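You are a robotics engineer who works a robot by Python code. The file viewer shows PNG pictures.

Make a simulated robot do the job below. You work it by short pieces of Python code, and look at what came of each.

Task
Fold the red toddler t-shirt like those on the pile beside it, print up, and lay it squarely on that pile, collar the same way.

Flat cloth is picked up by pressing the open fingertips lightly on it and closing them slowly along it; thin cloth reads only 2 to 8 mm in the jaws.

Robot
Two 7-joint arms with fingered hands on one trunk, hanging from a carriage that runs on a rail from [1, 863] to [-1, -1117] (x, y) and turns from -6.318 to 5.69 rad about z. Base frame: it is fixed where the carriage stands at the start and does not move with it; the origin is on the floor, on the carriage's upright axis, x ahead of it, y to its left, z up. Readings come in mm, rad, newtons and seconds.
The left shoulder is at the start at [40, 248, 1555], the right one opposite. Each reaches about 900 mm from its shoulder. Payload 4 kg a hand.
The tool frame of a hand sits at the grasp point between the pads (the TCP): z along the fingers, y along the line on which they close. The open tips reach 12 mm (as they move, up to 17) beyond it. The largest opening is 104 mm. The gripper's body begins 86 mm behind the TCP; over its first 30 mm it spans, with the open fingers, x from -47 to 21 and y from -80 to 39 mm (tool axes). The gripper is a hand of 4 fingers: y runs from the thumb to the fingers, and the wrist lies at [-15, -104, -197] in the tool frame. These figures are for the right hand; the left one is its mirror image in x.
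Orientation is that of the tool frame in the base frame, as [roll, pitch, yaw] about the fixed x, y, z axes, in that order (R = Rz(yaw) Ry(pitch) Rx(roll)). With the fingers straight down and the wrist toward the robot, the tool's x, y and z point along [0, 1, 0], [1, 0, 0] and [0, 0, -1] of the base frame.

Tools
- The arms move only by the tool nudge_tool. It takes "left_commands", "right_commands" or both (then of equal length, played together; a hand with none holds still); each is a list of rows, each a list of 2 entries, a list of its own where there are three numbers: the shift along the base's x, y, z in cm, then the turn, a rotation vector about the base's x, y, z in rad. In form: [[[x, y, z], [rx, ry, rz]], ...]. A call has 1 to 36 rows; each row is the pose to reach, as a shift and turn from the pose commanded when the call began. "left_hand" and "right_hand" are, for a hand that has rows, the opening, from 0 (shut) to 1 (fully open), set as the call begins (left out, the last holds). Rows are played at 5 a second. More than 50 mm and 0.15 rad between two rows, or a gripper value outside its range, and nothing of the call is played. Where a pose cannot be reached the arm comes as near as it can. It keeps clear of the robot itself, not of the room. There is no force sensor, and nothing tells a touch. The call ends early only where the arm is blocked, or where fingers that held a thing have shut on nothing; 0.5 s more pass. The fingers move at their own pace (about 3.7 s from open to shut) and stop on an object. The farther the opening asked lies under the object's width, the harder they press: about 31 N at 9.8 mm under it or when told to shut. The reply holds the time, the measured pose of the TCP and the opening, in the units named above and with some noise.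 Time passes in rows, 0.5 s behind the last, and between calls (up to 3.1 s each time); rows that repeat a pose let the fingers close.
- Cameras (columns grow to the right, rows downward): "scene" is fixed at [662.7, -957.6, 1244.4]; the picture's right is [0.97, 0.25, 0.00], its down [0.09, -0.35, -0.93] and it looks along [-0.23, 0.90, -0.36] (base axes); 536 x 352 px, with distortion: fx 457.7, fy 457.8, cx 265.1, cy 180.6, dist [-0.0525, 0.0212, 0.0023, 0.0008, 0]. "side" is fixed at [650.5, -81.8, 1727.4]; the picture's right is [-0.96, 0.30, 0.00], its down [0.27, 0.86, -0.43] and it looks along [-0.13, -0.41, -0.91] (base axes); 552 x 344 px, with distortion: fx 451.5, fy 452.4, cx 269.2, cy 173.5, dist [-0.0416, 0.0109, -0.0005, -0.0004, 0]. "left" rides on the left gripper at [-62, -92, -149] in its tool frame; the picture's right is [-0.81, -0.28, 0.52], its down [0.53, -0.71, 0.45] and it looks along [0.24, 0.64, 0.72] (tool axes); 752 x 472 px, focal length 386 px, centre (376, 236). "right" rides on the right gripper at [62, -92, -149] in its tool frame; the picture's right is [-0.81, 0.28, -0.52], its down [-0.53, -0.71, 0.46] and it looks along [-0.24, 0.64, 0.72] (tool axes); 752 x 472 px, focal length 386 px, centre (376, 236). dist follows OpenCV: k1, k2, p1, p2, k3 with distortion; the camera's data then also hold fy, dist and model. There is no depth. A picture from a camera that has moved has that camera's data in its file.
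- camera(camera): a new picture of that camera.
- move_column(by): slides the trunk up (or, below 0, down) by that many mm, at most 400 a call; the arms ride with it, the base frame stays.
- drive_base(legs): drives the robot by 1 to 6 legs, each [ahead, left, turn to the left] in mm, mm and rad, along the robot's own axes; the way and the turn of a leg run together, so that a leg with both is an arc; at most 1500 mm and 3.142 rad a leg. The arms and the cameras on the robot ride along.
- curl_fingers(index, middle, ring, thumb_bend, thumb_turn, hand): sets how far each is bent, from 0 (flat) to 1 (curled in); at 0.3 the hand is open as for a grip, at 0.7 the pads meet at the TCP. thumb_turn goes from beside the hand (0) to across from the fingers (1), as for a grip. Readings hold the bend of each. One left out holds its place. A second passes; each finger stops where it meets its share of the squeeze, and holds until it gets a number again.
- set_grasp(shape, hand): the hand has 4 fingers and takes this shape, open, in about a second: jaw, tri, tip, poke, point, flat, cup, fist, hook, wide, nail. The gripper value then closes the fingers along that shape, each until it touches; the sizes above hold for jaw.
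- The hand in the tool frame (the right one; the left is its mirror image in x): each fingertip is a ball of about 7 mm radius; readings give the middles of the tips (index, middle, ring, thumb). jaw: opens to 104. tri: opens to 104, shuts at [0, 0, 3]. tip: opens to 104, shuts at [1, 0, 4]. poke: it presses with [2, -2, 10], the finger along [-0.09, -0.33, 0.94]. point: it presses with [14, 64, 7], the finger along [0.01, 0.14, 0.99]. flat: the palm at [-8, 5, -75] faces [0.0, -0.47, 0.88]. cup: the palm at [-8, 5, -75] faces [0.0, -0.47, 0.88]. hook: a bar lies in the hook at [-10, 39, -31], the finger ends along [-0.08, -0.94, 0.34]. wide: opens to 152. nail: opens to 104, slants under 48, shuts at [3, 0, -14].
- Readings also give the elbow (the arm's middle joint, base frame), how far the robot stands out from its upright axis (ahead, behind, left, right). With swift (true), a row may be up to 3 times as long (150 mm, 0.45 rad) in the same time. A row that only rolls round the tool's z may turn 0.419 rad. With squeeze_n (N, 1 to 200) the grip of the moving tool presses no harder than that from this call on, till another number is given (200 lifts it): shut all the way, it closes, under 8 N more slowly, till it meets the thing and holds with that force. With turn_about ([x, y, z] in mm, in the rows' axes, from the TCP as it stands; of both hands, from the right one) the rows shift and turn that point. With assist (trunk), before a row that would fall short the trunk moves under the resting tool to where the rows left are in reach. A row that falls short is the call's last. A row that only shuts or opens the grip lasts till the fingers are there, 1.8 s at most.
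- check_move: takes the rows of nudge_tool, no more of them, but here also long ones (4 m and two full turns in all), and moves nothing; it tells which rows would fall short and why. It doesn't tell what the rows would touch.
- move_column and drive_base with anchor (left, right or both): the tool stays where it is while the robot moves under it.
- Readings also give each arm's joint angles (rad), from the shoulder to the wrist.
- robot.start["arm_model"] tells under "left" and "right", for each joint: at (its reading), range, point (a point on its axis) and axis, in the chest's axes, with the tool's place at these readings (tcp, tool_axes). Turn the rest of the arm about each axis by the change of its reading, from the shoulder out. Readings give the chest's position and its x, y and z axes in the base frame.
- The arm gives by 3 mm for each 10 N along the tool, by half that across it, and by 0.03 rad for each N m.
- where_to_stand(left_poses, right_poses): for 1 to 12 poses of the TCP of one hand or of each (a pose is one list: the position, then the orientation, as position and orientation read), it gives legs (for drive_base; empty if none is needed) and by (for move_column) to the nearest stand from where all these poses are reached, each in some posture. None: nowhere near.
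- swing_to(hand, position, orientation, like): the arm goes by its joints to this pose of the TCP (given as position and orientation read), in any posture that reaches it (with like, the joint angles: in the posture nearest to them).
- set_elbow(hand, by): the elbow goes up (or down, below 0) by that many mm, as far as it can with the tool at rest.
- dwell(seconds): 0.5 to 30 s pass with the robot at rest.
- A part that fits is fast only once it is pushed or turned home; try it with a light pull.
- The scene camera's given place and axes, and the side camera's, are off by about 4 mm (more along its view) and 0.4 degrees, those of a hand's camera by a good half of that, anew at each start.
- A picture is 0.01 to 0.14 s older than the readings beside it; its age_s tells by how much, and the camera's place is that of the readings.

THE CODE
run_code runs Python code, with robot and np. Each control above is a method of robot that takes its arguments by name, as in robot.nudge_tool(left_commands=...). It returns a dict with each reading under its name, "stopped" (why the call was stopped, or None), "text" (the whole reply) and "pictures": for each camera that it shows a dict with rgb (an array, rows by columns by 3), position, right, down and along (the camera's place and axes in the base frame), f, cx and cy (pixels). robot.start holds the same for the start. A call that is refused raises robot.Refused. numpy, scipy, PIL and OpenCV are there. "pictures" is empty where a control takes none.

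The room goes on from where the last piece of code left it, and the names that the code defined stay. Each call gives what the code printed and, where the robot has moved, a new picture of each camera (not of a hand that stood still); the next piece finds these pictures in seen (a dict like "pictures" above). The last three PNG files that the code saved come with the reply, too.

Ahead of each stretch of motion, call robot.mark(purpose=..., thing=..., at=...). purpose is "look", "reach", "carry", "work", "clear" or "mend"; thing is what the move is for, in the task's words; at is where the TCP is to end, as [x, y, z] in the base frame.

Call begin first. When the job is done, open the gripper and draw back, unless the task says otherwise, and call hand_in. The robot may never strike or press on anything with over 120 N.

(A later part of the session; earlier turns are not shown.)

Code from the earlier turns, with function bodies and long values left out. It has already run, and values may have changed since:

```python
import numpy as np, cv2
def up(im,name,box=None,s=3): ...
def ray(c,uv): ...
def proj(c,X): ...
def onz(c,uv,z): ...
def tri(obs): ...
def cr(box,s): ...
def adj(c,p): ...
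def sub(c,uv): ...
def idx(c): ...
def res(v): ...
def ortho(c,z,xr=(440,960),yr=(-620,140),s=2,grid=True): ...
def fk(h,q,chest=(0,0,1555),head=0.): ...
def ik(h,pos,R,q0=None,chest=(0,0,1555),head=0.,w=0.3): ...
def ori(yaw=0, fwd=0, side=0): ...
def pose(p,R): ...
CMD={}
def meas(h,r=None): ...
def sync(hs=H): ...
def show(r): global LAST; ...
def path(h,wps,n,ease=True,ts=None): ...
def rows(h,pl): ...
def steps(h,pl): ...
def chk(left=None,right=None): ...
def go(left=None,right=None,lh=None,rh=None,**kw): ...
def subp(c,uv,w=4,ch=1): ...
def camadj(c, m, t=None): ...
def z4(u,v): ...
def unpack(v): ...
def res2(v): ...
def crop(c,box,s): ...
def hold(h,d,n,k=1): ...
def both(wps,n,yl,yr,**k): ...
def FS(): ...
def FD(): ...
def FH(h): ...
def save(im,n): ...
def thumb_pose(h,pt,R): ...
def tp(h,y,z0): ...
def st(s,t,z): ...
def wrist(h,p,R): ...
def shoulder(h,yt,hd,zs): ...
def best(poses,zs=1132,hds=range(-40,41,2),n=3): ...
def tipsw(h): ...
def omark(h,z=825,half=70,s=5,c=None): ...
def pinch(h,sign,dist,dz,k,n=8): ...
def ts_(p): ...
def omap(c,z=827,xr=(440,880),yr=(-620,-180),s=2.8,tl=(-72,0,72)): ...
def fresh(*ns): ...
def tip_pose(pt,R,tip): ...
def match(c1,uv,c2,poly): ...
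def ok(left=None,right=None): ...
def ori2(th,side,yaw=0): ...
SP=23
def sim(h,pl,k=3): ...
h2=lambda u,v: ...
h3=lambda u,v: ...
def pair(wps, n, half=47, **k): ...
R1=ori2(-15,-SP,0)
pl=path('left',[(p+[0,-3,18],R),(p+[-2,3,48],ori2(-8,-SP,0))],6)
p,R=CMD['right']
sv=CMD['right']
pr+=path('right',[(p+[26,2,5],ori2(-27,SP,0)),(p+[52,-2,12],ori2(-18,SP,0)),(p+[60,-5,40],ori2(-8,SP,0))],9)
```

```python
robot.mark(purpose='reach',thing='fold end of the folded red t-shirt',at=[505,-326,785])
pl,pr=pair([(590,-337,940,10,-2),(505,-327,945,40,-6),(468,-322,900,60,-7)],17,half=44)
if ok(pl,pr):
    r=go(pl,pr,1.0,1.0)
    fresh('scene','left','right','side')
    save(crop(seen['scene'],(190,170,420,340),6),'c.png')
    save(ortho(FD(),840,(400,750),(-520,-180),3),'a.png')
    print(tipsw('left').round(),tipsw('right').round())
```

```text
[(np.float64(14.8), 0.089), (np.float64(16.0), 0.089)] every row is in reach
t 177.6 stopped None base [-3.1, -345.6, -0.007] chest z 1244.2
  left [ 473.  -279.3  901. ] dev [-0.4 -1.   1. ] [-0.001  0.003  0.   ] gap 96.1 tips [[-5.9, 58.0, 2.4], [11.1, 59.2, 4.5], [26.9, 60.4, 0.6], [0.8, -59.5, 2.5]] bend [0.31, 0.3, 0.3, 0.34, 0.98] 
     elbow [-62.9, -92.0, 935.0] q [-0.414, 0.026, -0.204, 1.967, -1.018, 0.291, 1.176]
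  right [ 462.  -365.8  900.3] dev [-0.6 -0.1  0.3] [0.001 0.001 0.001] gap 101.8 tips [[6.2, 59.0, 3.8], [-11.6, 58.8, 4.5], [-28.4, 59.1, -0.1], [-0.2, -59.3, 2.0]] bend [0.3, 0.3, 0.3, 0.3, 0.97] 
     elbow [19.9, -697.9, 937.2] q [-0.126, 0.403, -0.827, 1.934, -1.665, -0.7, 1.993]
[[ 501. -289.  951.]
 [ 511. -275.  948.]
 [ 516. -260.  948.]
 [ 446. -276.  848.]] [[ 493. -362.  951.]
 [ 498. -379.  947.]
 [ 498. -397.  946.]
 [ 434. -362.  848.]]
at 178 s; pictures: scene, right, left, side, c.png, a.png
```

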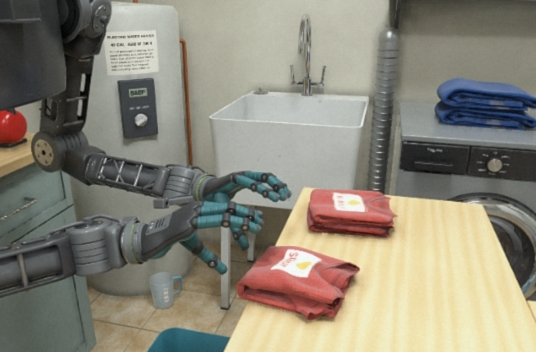

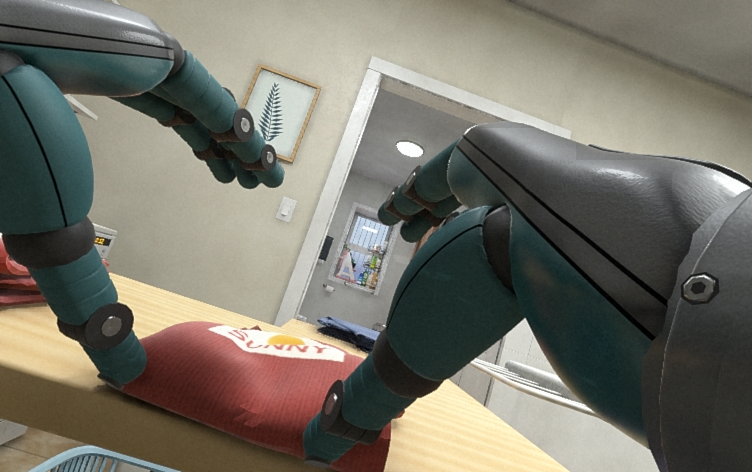

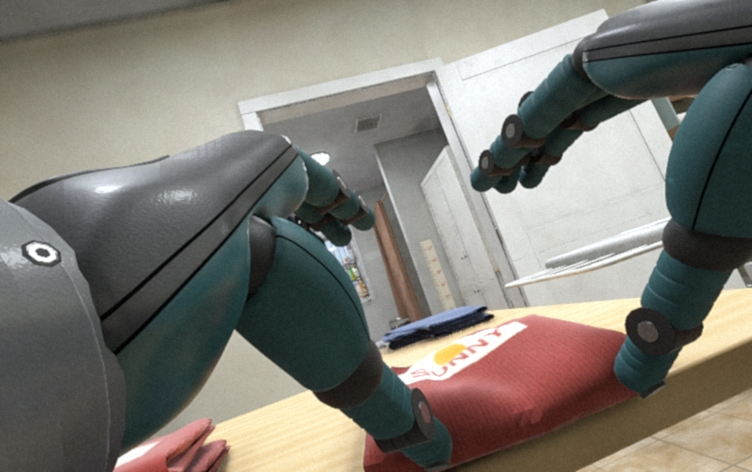

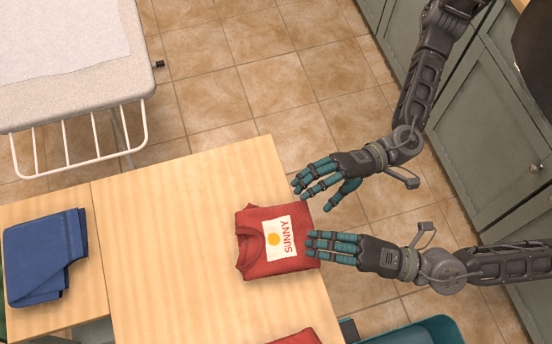

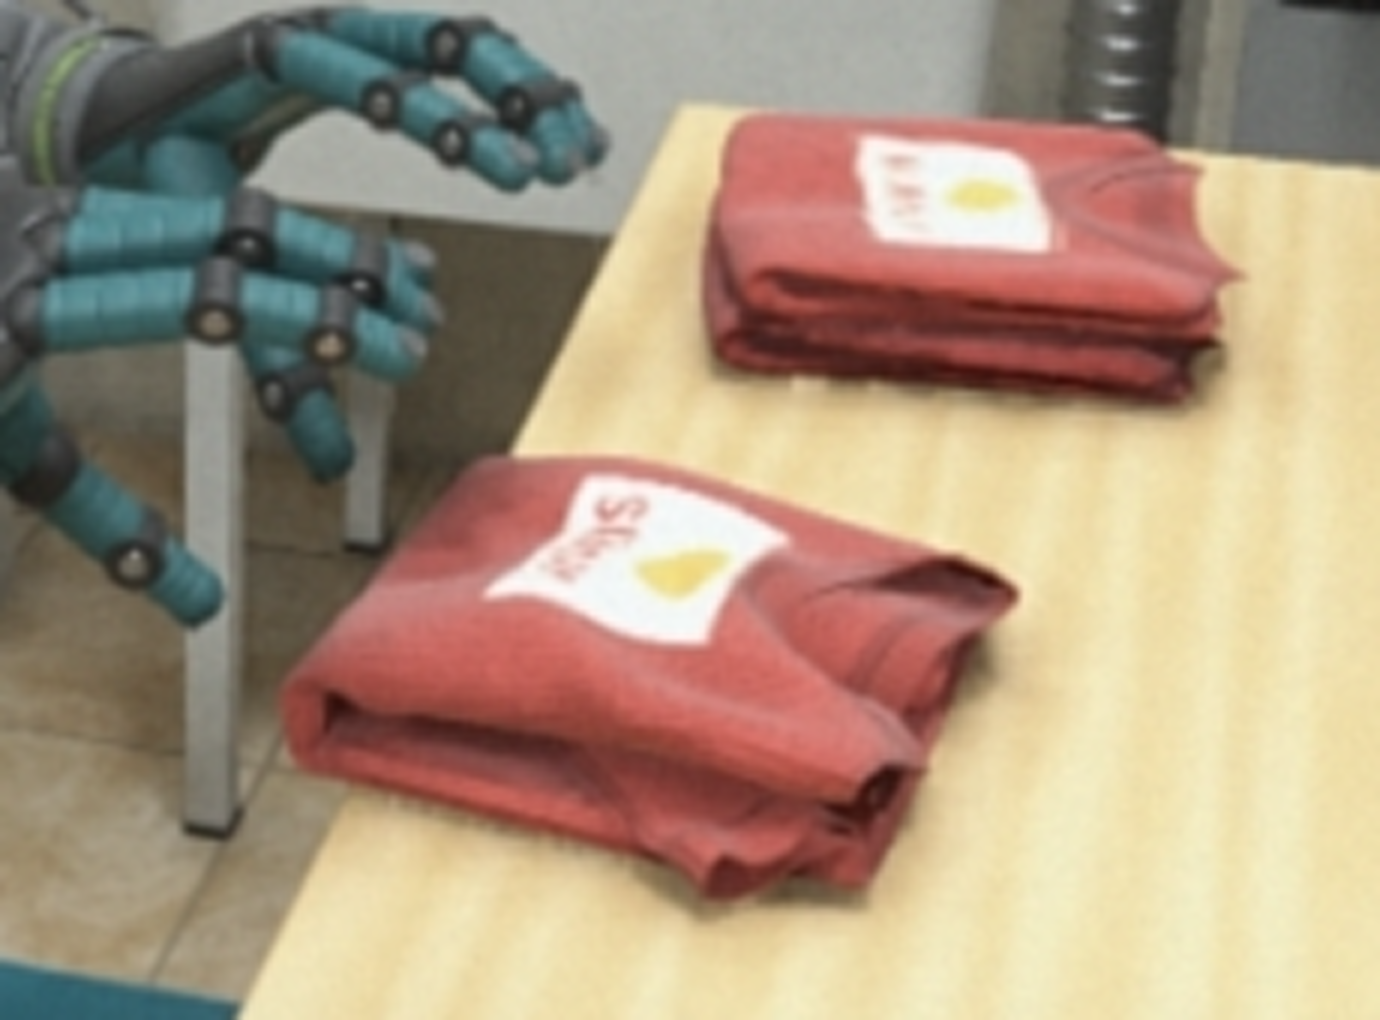

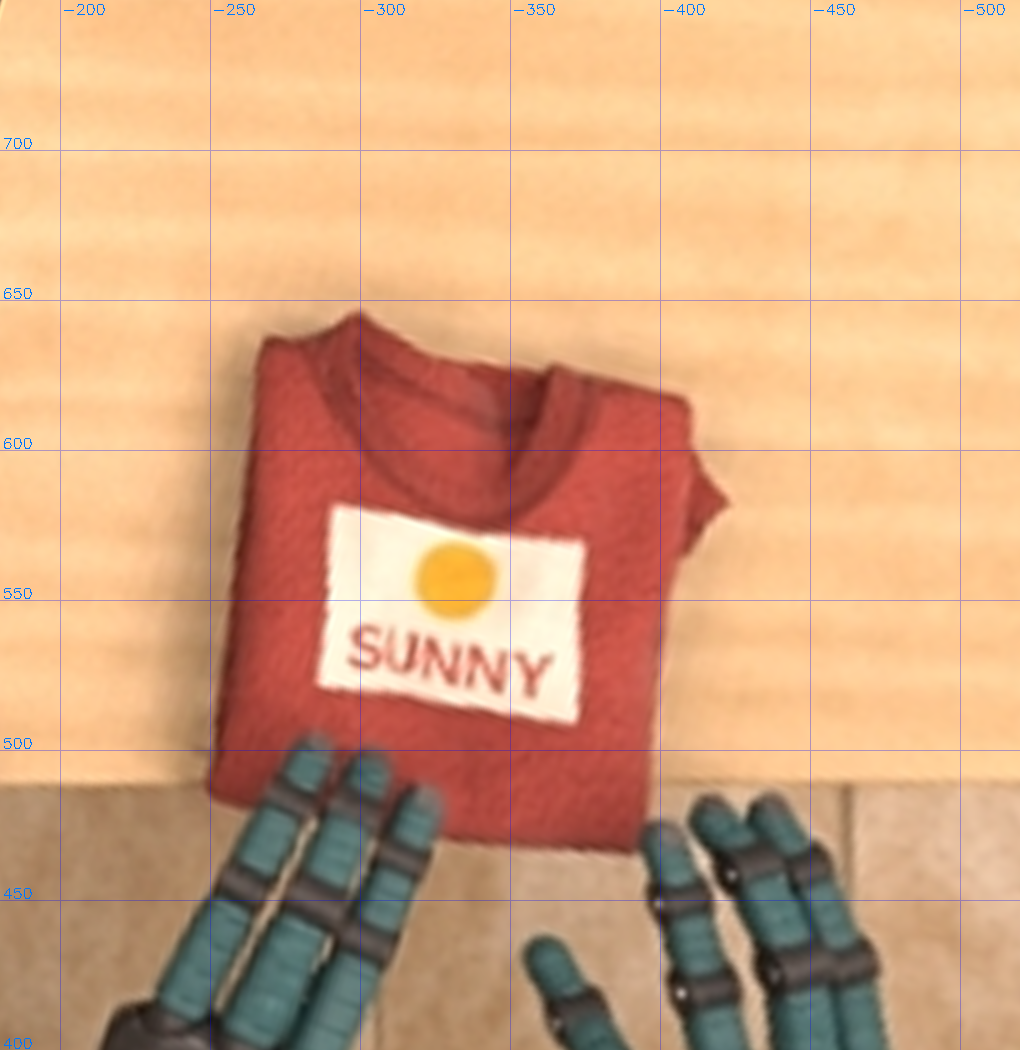

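```python
pl,pr=pair([(484,-323,835,60,-7),(498.5,-323.5,788,60,-7)],9,half=43)
sv=dict(CMD);CMD['left']=pl[-1];CMD['right']=pr[-1]
pl2,pr2=pair([(460,-323,788,60,1)],7,half=43)
CMD['left']=pl2[-1];CMD['right']=pr2[-1]
pl3,pr3=pair([(470,-323,838,60,1)],7,half=43)
CMD.update(sv)
if ok(pl+pl2+pl3,pr+pr2+pr3):
    r=go(pl,pr)
    fresh('scene','left','right','side')
    save(crop(seen['scene'],(190,170,420,340),6),'c.png')
    print(tipsw('left').round(),tipsw('right').round())
```

```text
[(np.float64(16.4), 0.025), (np.float64(16.4), 0.025)] every row is in reach
t 182.1 stopped None base [-3.1, -345.6, -0.007] chest z 1244.2
  left [ 503.7 -281.2  789.4] dev [-0.  -0.4  1.4] [ 0.001  0.001 -0.001] gap 96.1 tips [[-5.9, 58.6, 3.4], [11.6, 60.3, 3.5], [26.9, 60.4, 0.6], [0.8, -59.5, 2.5]] bend [0.31, 0.3, 0.3, 0.34, 0.98] 
     elbow [-9.1, -106.9, 922.1] q [-0.244, -0.023, -0.164, 1.503, -0.609, 0.529, 0.723]
  right [ 492.6 -366.1  789.1] dev [-0.7  0.1  1.1] [ 0.001 -0.002  0.001] gap 101.8 tips [[5.1, 59.3, 1.4], [-11.5, 59.7, 4.0], [-26.3, 61.0, 0.0], [-0.2, -59.3, 2.0]] bend [0.3, 0.29, 0.29, 0.3, 0.97] 
     elbow [69.1, -675.7, 931.0] q [0.042, 0.34, -0.949, 1.478, -1.897, -0.838, 2.407]
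[[ 533. -292.  840.]
 [ 541. -277.  838.]
 [ 546. -262.  836.]
 [ 476. -278.  737.]] [[ 522. -364.  841.]
 [ 528. -380.  837.]
 [ 529. -395.  837.]
 [ 465. -362.  737.]]
at 182 s; pictures: scene, right, left, side, c.png
```

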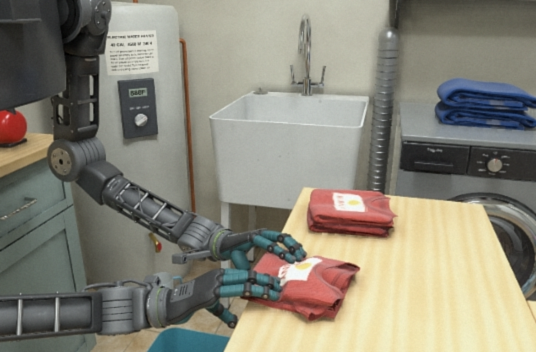

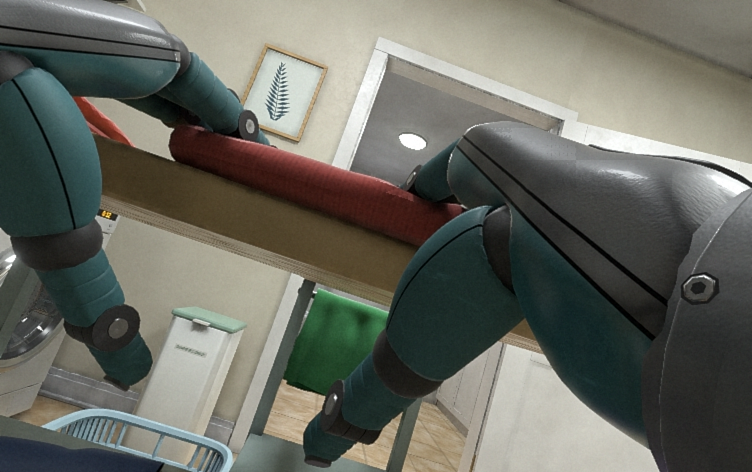

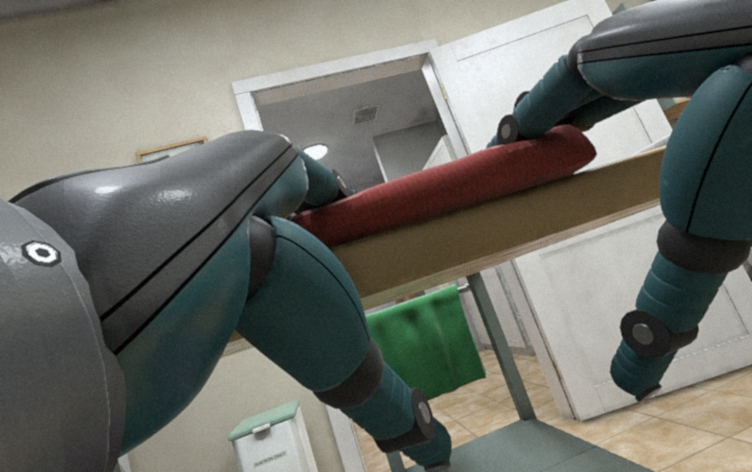

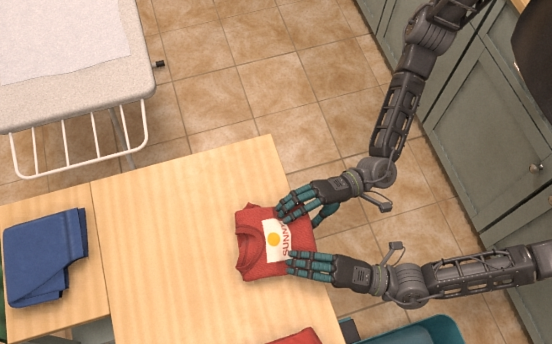

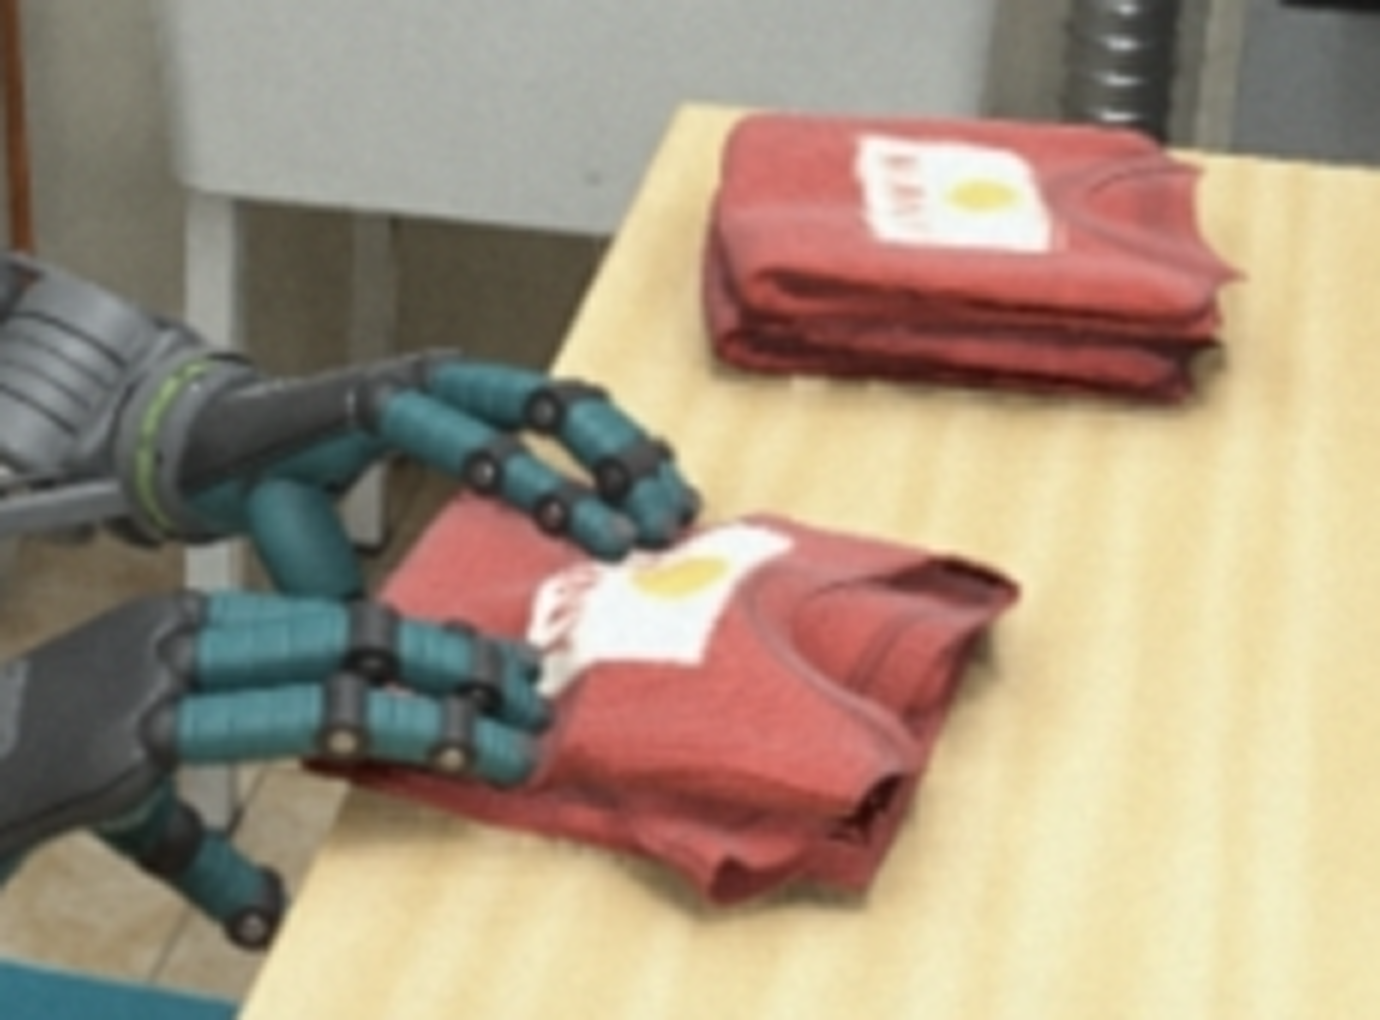

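```python
robot.mark(purpose='work',thing='slide the folded red t-shirt until its fold end overhangs',at=[460,-323,789])
pl2,pr2=pair([(460,-323,789.5,60,1)],7,half=43)
if ok(pl2,pr2):
    r=go(pl2,pr2)
    fresh('scene','left','right','side')
    save(crop(seen['scene'],(170,170,400,340),6),'c.png')
    save(ortho(FD(),840,(380,700),(-520,-180),3),'a.png')
    print(tipsw('left').round(),tipsw('right').round())
```

```text
[(np.float64(8.1), 0.025), (np.float64(5.9), 0.025)] every row is in reach
t 184.3 stopped None base [-3.1, -345.6, -0.007] chest z 1243.5
  left [ 460.4 -280.4  792. ] dev [ 1.2 -0.4  2.5] [ 0.    -0.004 -0.003] gap 96.1 tips [[-6.8, 50.9, 5.5], [10.9, 58.6, 4.5], [26.9, 60.4, 0.6], [0.8, -59.5, 2.5]] bend [0.35, 0.3, 0.3, 0.34, 0.97] 
     elbow [-59.8, -122.8, 934.9] q [-0.407, -0.072, -0.19, 1.616, -0.365, 0.51, 0.405]
  right [ 461.7 -366.7  791.6] dev [ 0.9 -0.7  2.1] [ 0.004 -0.005 -0.001] gap 101.8 tips [[5.1, 50.7, 5.6], [-11.3, 57.9, 4.6], [-26.6, 58.3, 0.0], [-0.2, -59.3, 2.0]] bend [0.35, 0.31, 0.3, 0.3, 0.97] 
     elbow [65.1, -713.0, 941.9] q [0.035, 0.463, -1.011, 1.567, -1.948, -0.798, 2.506]
[[ 488. -288.  835.]
 [ 497. -272.  839.]
 [ 500. -255.  839.]
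 [ 433. -281.  739.]] [[ 489. -359.  834.]
 [ 498. -375.  838.]
 [ 500. -391.  837.]
 [ 434. -366.  739.]]
at 185 s; pictures: scene, right, left, side, c.png, a.png
```

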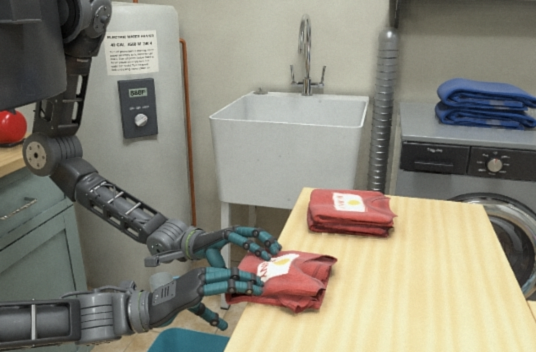

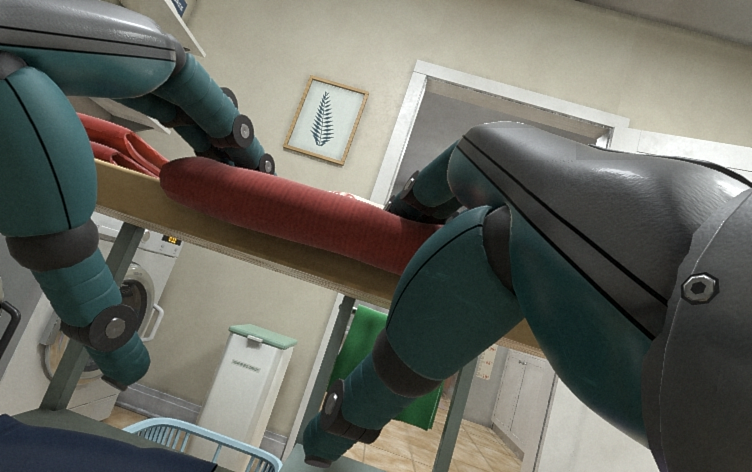

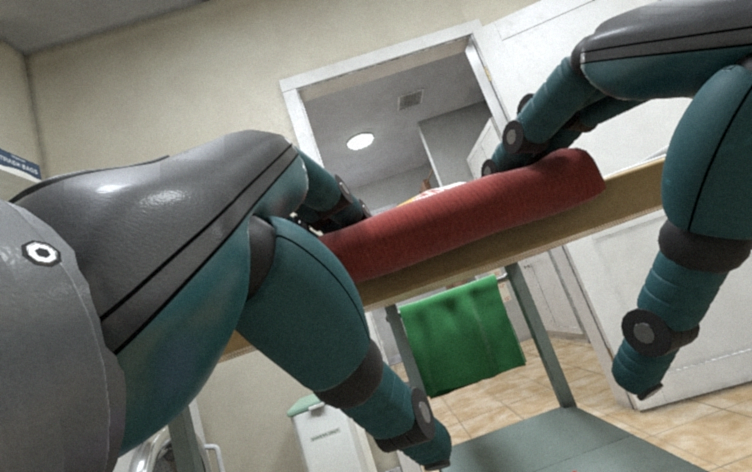

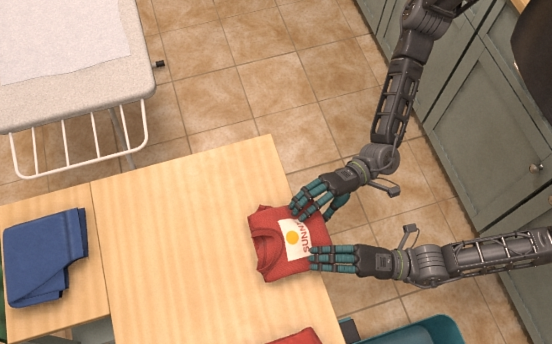

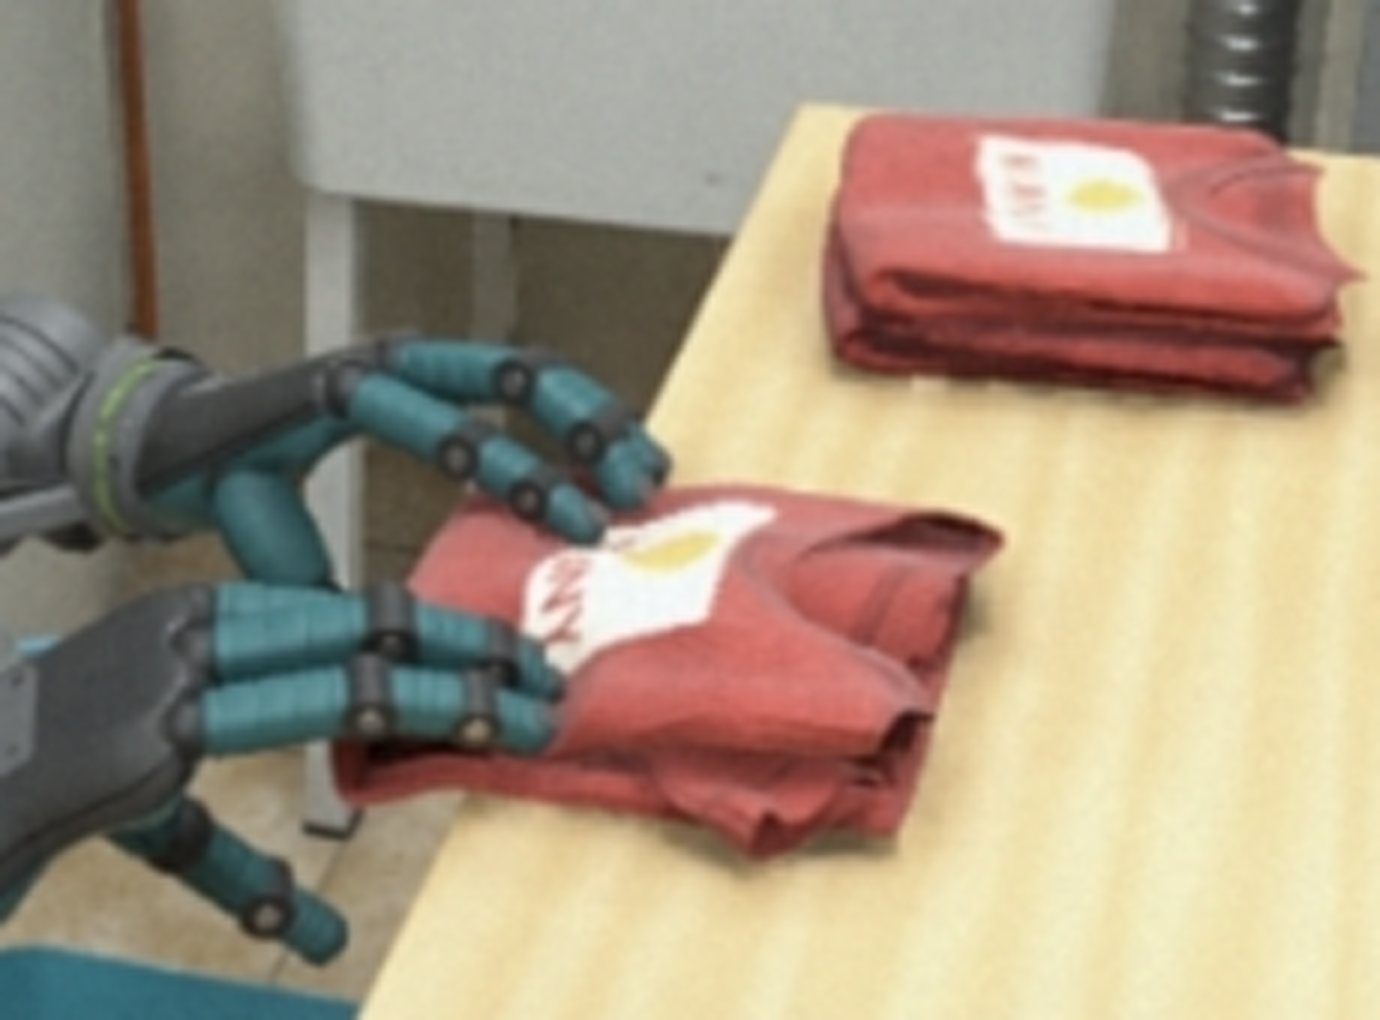

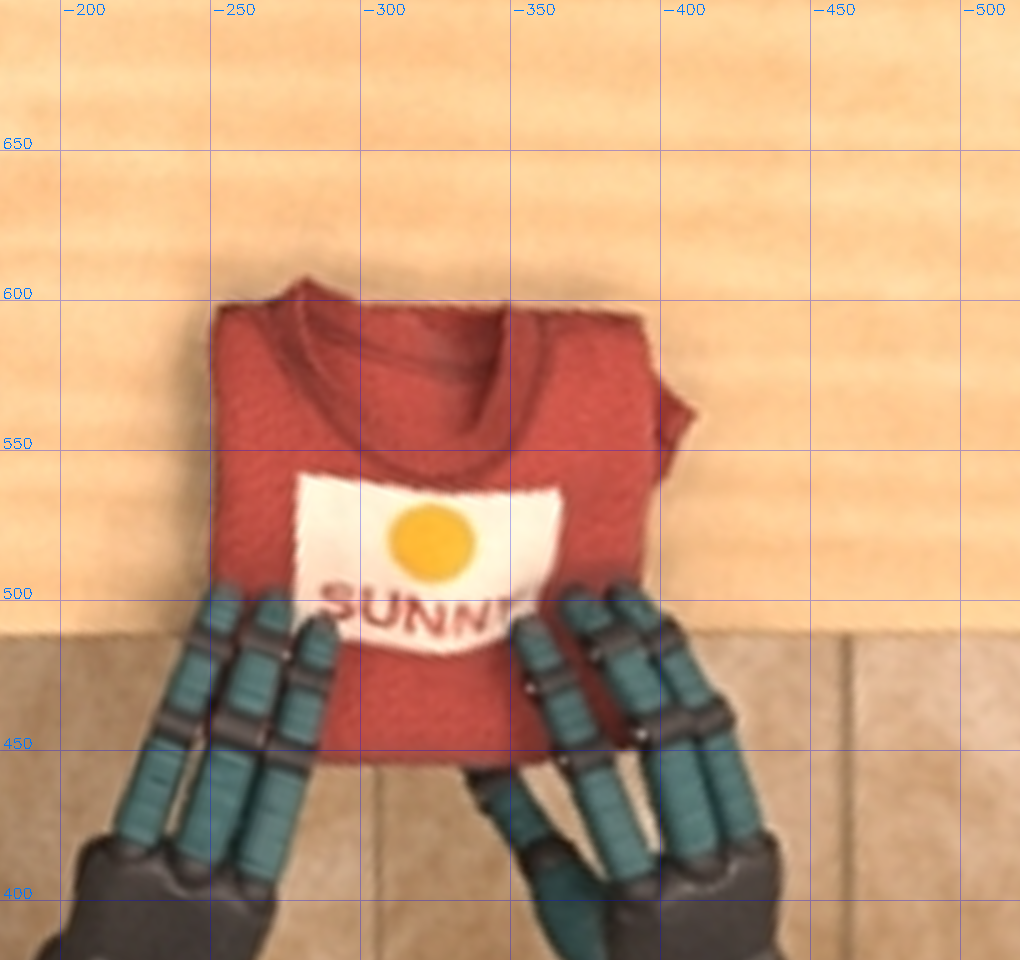

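```python
robot.mark(purpose='reach',thing='fold end of the folded red t-shirt',at=[477,-323,841])
pl3,pr3=pair([(464,-323,808,60,0),(477,-323,841,60,0)],14,half=44,ease=False,ts=[0,3,14])
pl3+=[pl3[-1]]*4;pr3+=[pr3[-1]]*4
if ok(pl3,pr3):
    r=go(pl3,pr3,0,0)
    fresh('scene','left','right','side')
    save(crop(seen['scene'],(170,170,400,340),6),'c.png')
    save(ortho(FD(),840,(380,700),(-520,-180),3),'a.png')
    print(tipsw('left').round(),tipsw('right').round())
```

```text
[(np.float64(7.1), 0.006), (np.float64(7.0), 0.006)] every row is in reach
t 188.8 stopped None base [-3.1, -345.6, -0.007] chest z 1244.3
  left [ 477.4 -279.8  842.4] dev [ 0.4 -0.8  1.4] [ 0.002  0.    -0.002] gap 35.0 tips [[-5.9, 35.2, 6.9], [12.6, 1.8, 3.8], [27.5, 22.4, -0.4], [-3.3, -11.2, -1.0]] bend [0.45, 0.71, 0.59, 0.61, 1.0] 
     elbow [-56.0, -98.0, 933.0] q [-0.391, 0.01, -0.255, 1.772, -0.276, 0.339, 0.386]
  right [ 476.5 -367.1  841.9] dev [-0.5 -0.1  0.9] [ 0.     0.003 -0.001] gap 25.1 tips [[6.3, 54.0, 3.7], [-12.1, 4.5, 5.7], [-27.7, 1.4, 1.0], [0.3, -14.7, 3.8]] bend [0.34, 0.7, 0.71, 0.66, 1.0] 
     elbow [58.0, -718.0, 945.1] q [0.005, 0.476, -0.923, 1.731, -1.813, -0.693, 2.327]
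[[ 498. -288.  871.]
 [ 486. -270.  840.]
 [ 498. -254.  857.]
 [ 470. -282.  834.]] [[ 504. -360.  888.]
 [ 487. -376.  841.]
 [ 487. -392.  837.]
 [ 472. -365.  827.]]
at 189 s; pictures: scene, right, left, side, c.png, a.png
```

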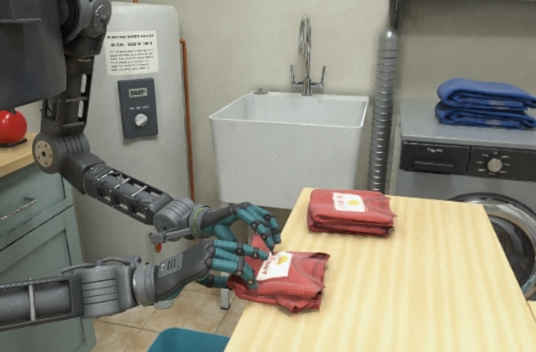

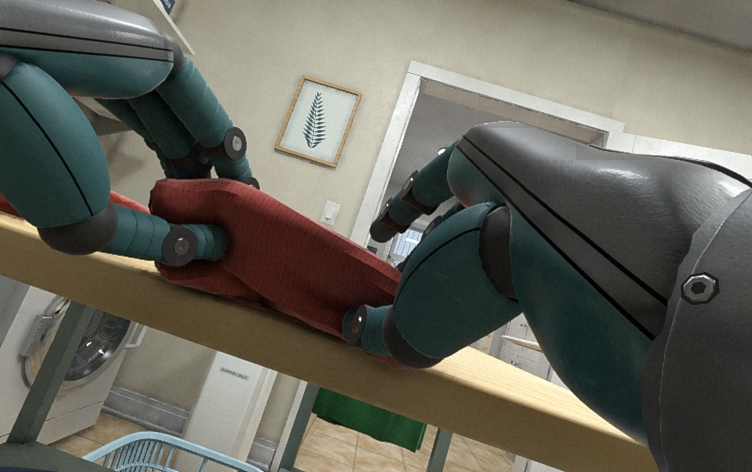

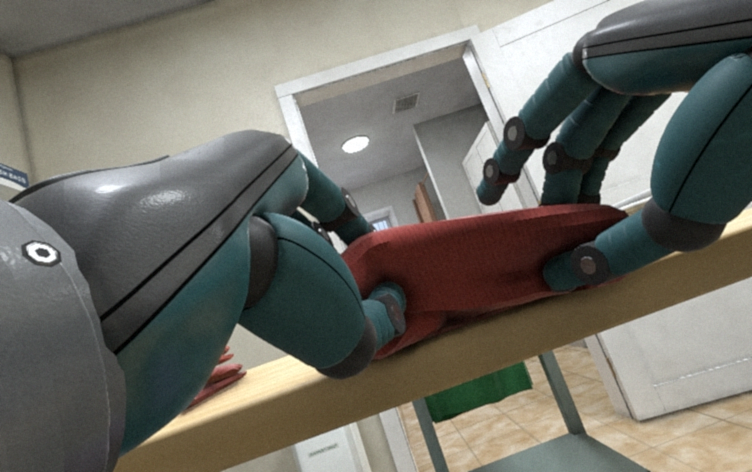

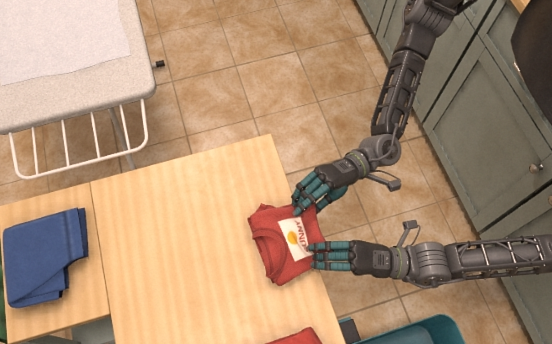

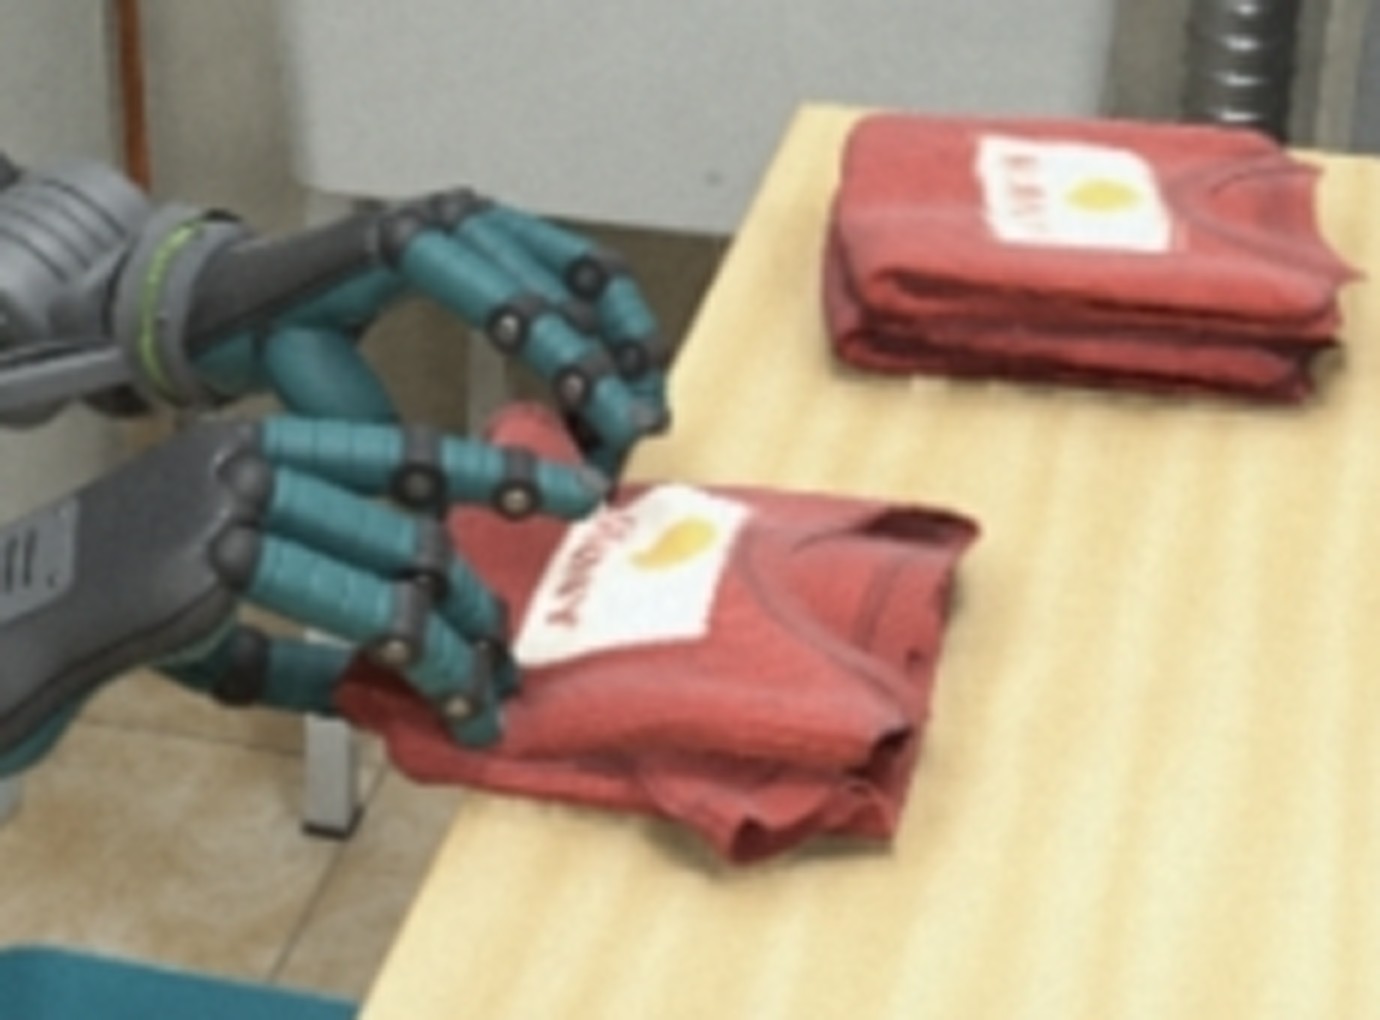

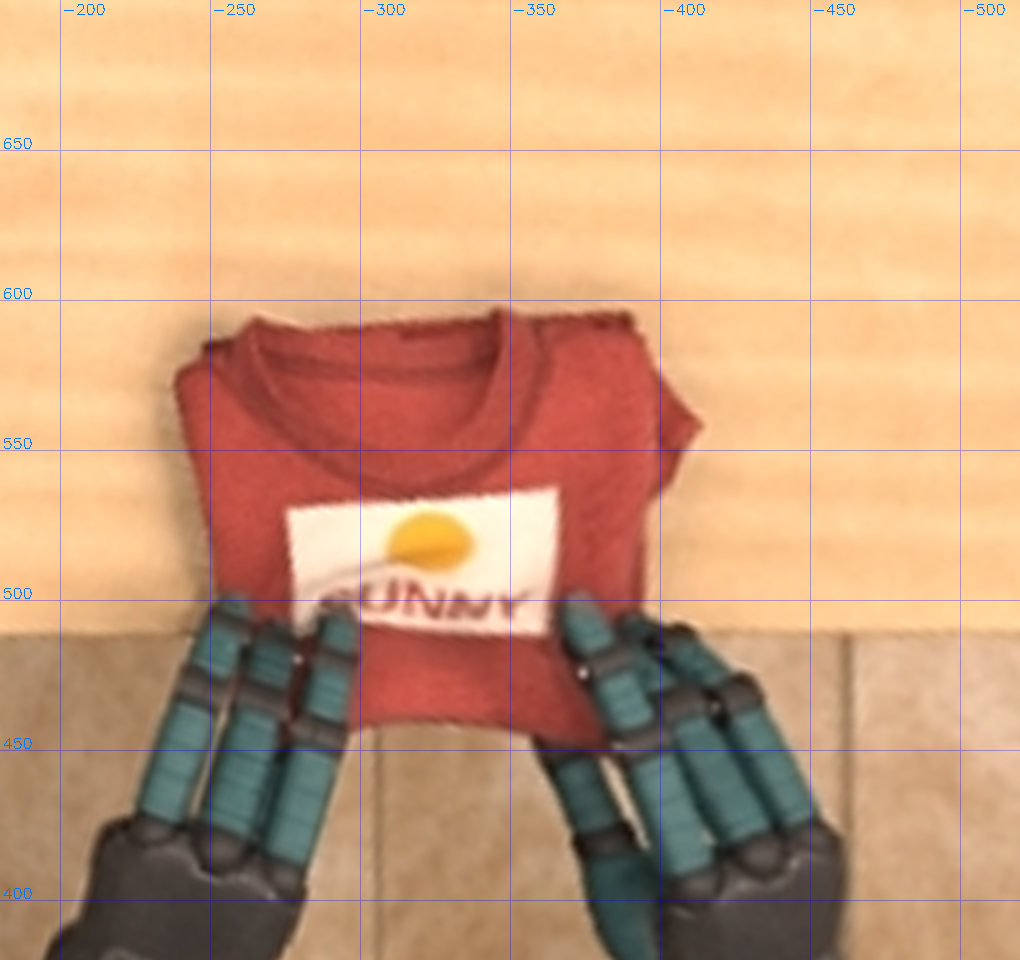

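```python
r=robot.camera(camera='left');print({k:r[k] for k in r if 'bend' in k or 'gap' in k or 'tips' in k or k=='t'})
fresh('scene','left','right','side')
save(crop(seen['left'],(300,150,680,400),4),'a.png');save(crop(seen['right'],(80,130,460,390),4),'b.png');save(crop(seen['side'],(230,170,380,300),8),'c.png')
```

```text
{}
at 190 s; pictures: a.png, b.png, c.png
```

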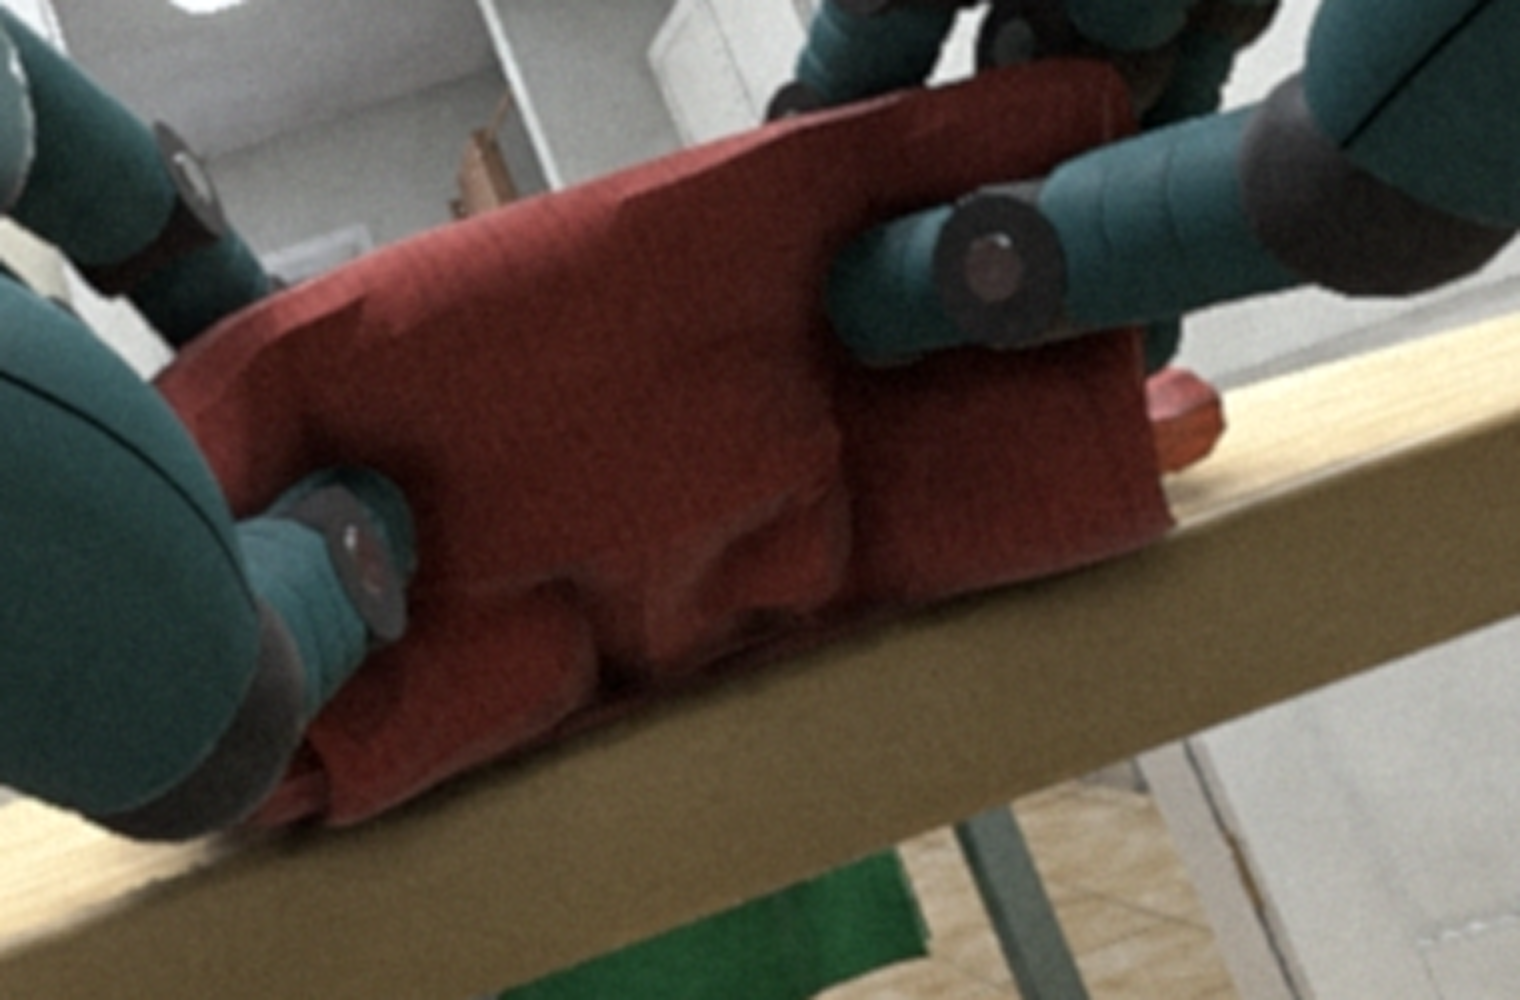

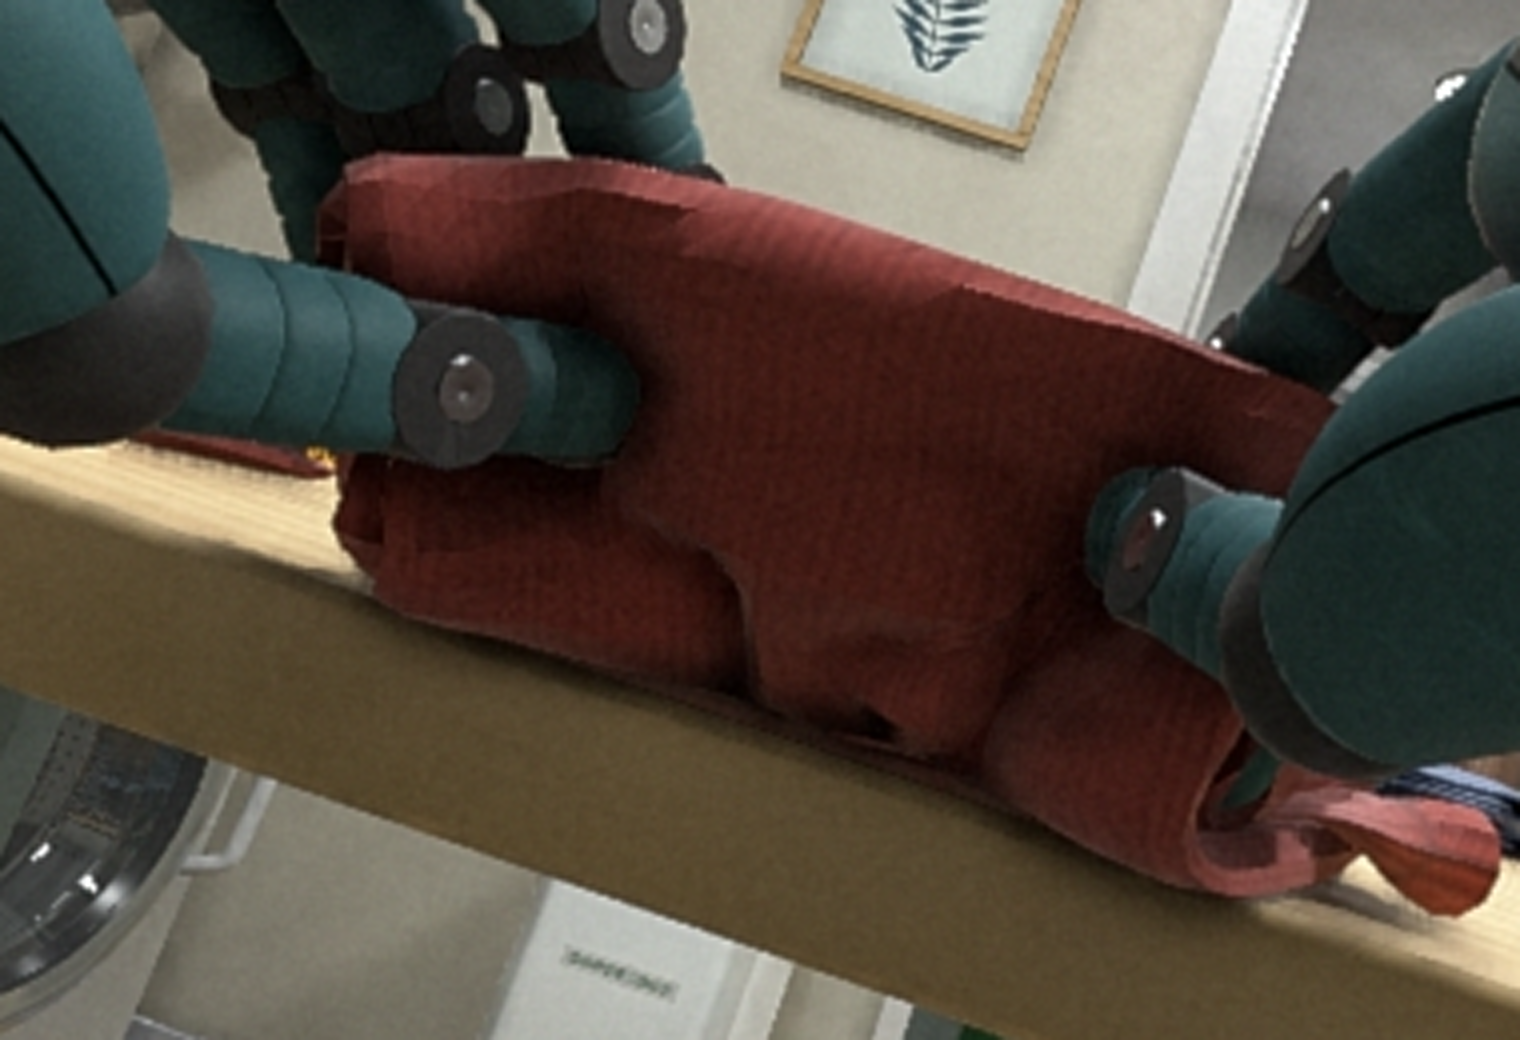

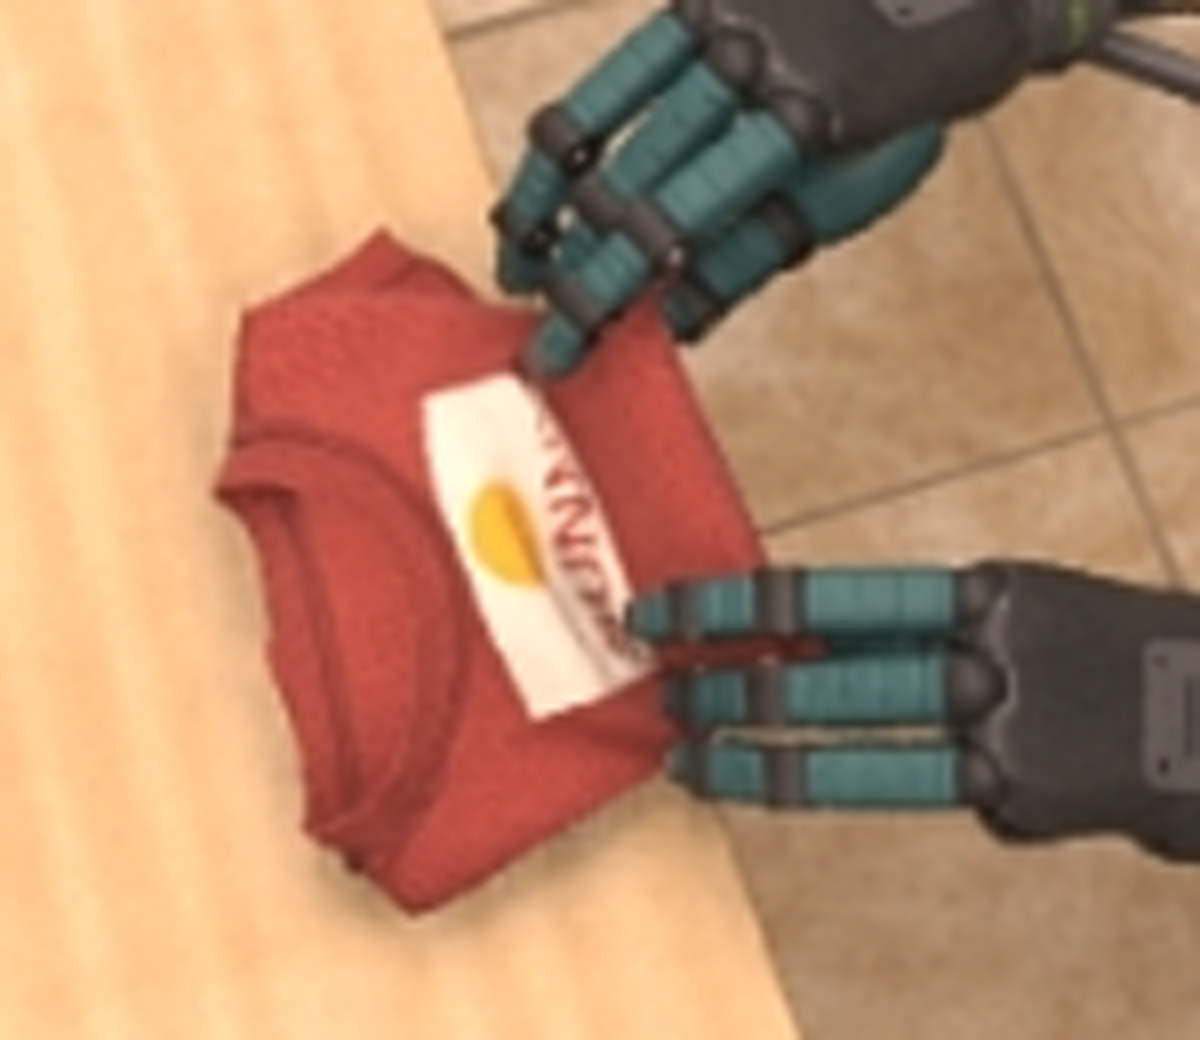

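```python
z=[[[0,0,0],[0,0,0]]]
r=robot.check_move(left_commands=z,right_commands=z);print(r['text'])
fresh('scene','left','right','side')
save(crop(seen['scene'],(170,200,360,330),7),'c.png')
save(crop(seen['left'],(200,0,752,400),2.5),'a.png');save(crop(seen['right'],(0,0,552,400),2.5),'b.png')
```

```text
every row is in reach
left fingertips at the last pose, as now bent (base frame): [[491.0, -286.0, 863.0], [484.0, -271.0, 838.0], [490.0, -254.0, 841.0], [474.0, -285.0, 851.0]]
right fingertips at the last pose, as now bent (base frame): [[495.0, -361.0, 868.0], [483.0, -376.0, 837.0], [491.0, -393.0, 845.0], [477.0, -360.0, 858.0]]
at 190 s; pictures: scene, right, side, c.png, a.png, b.png
```

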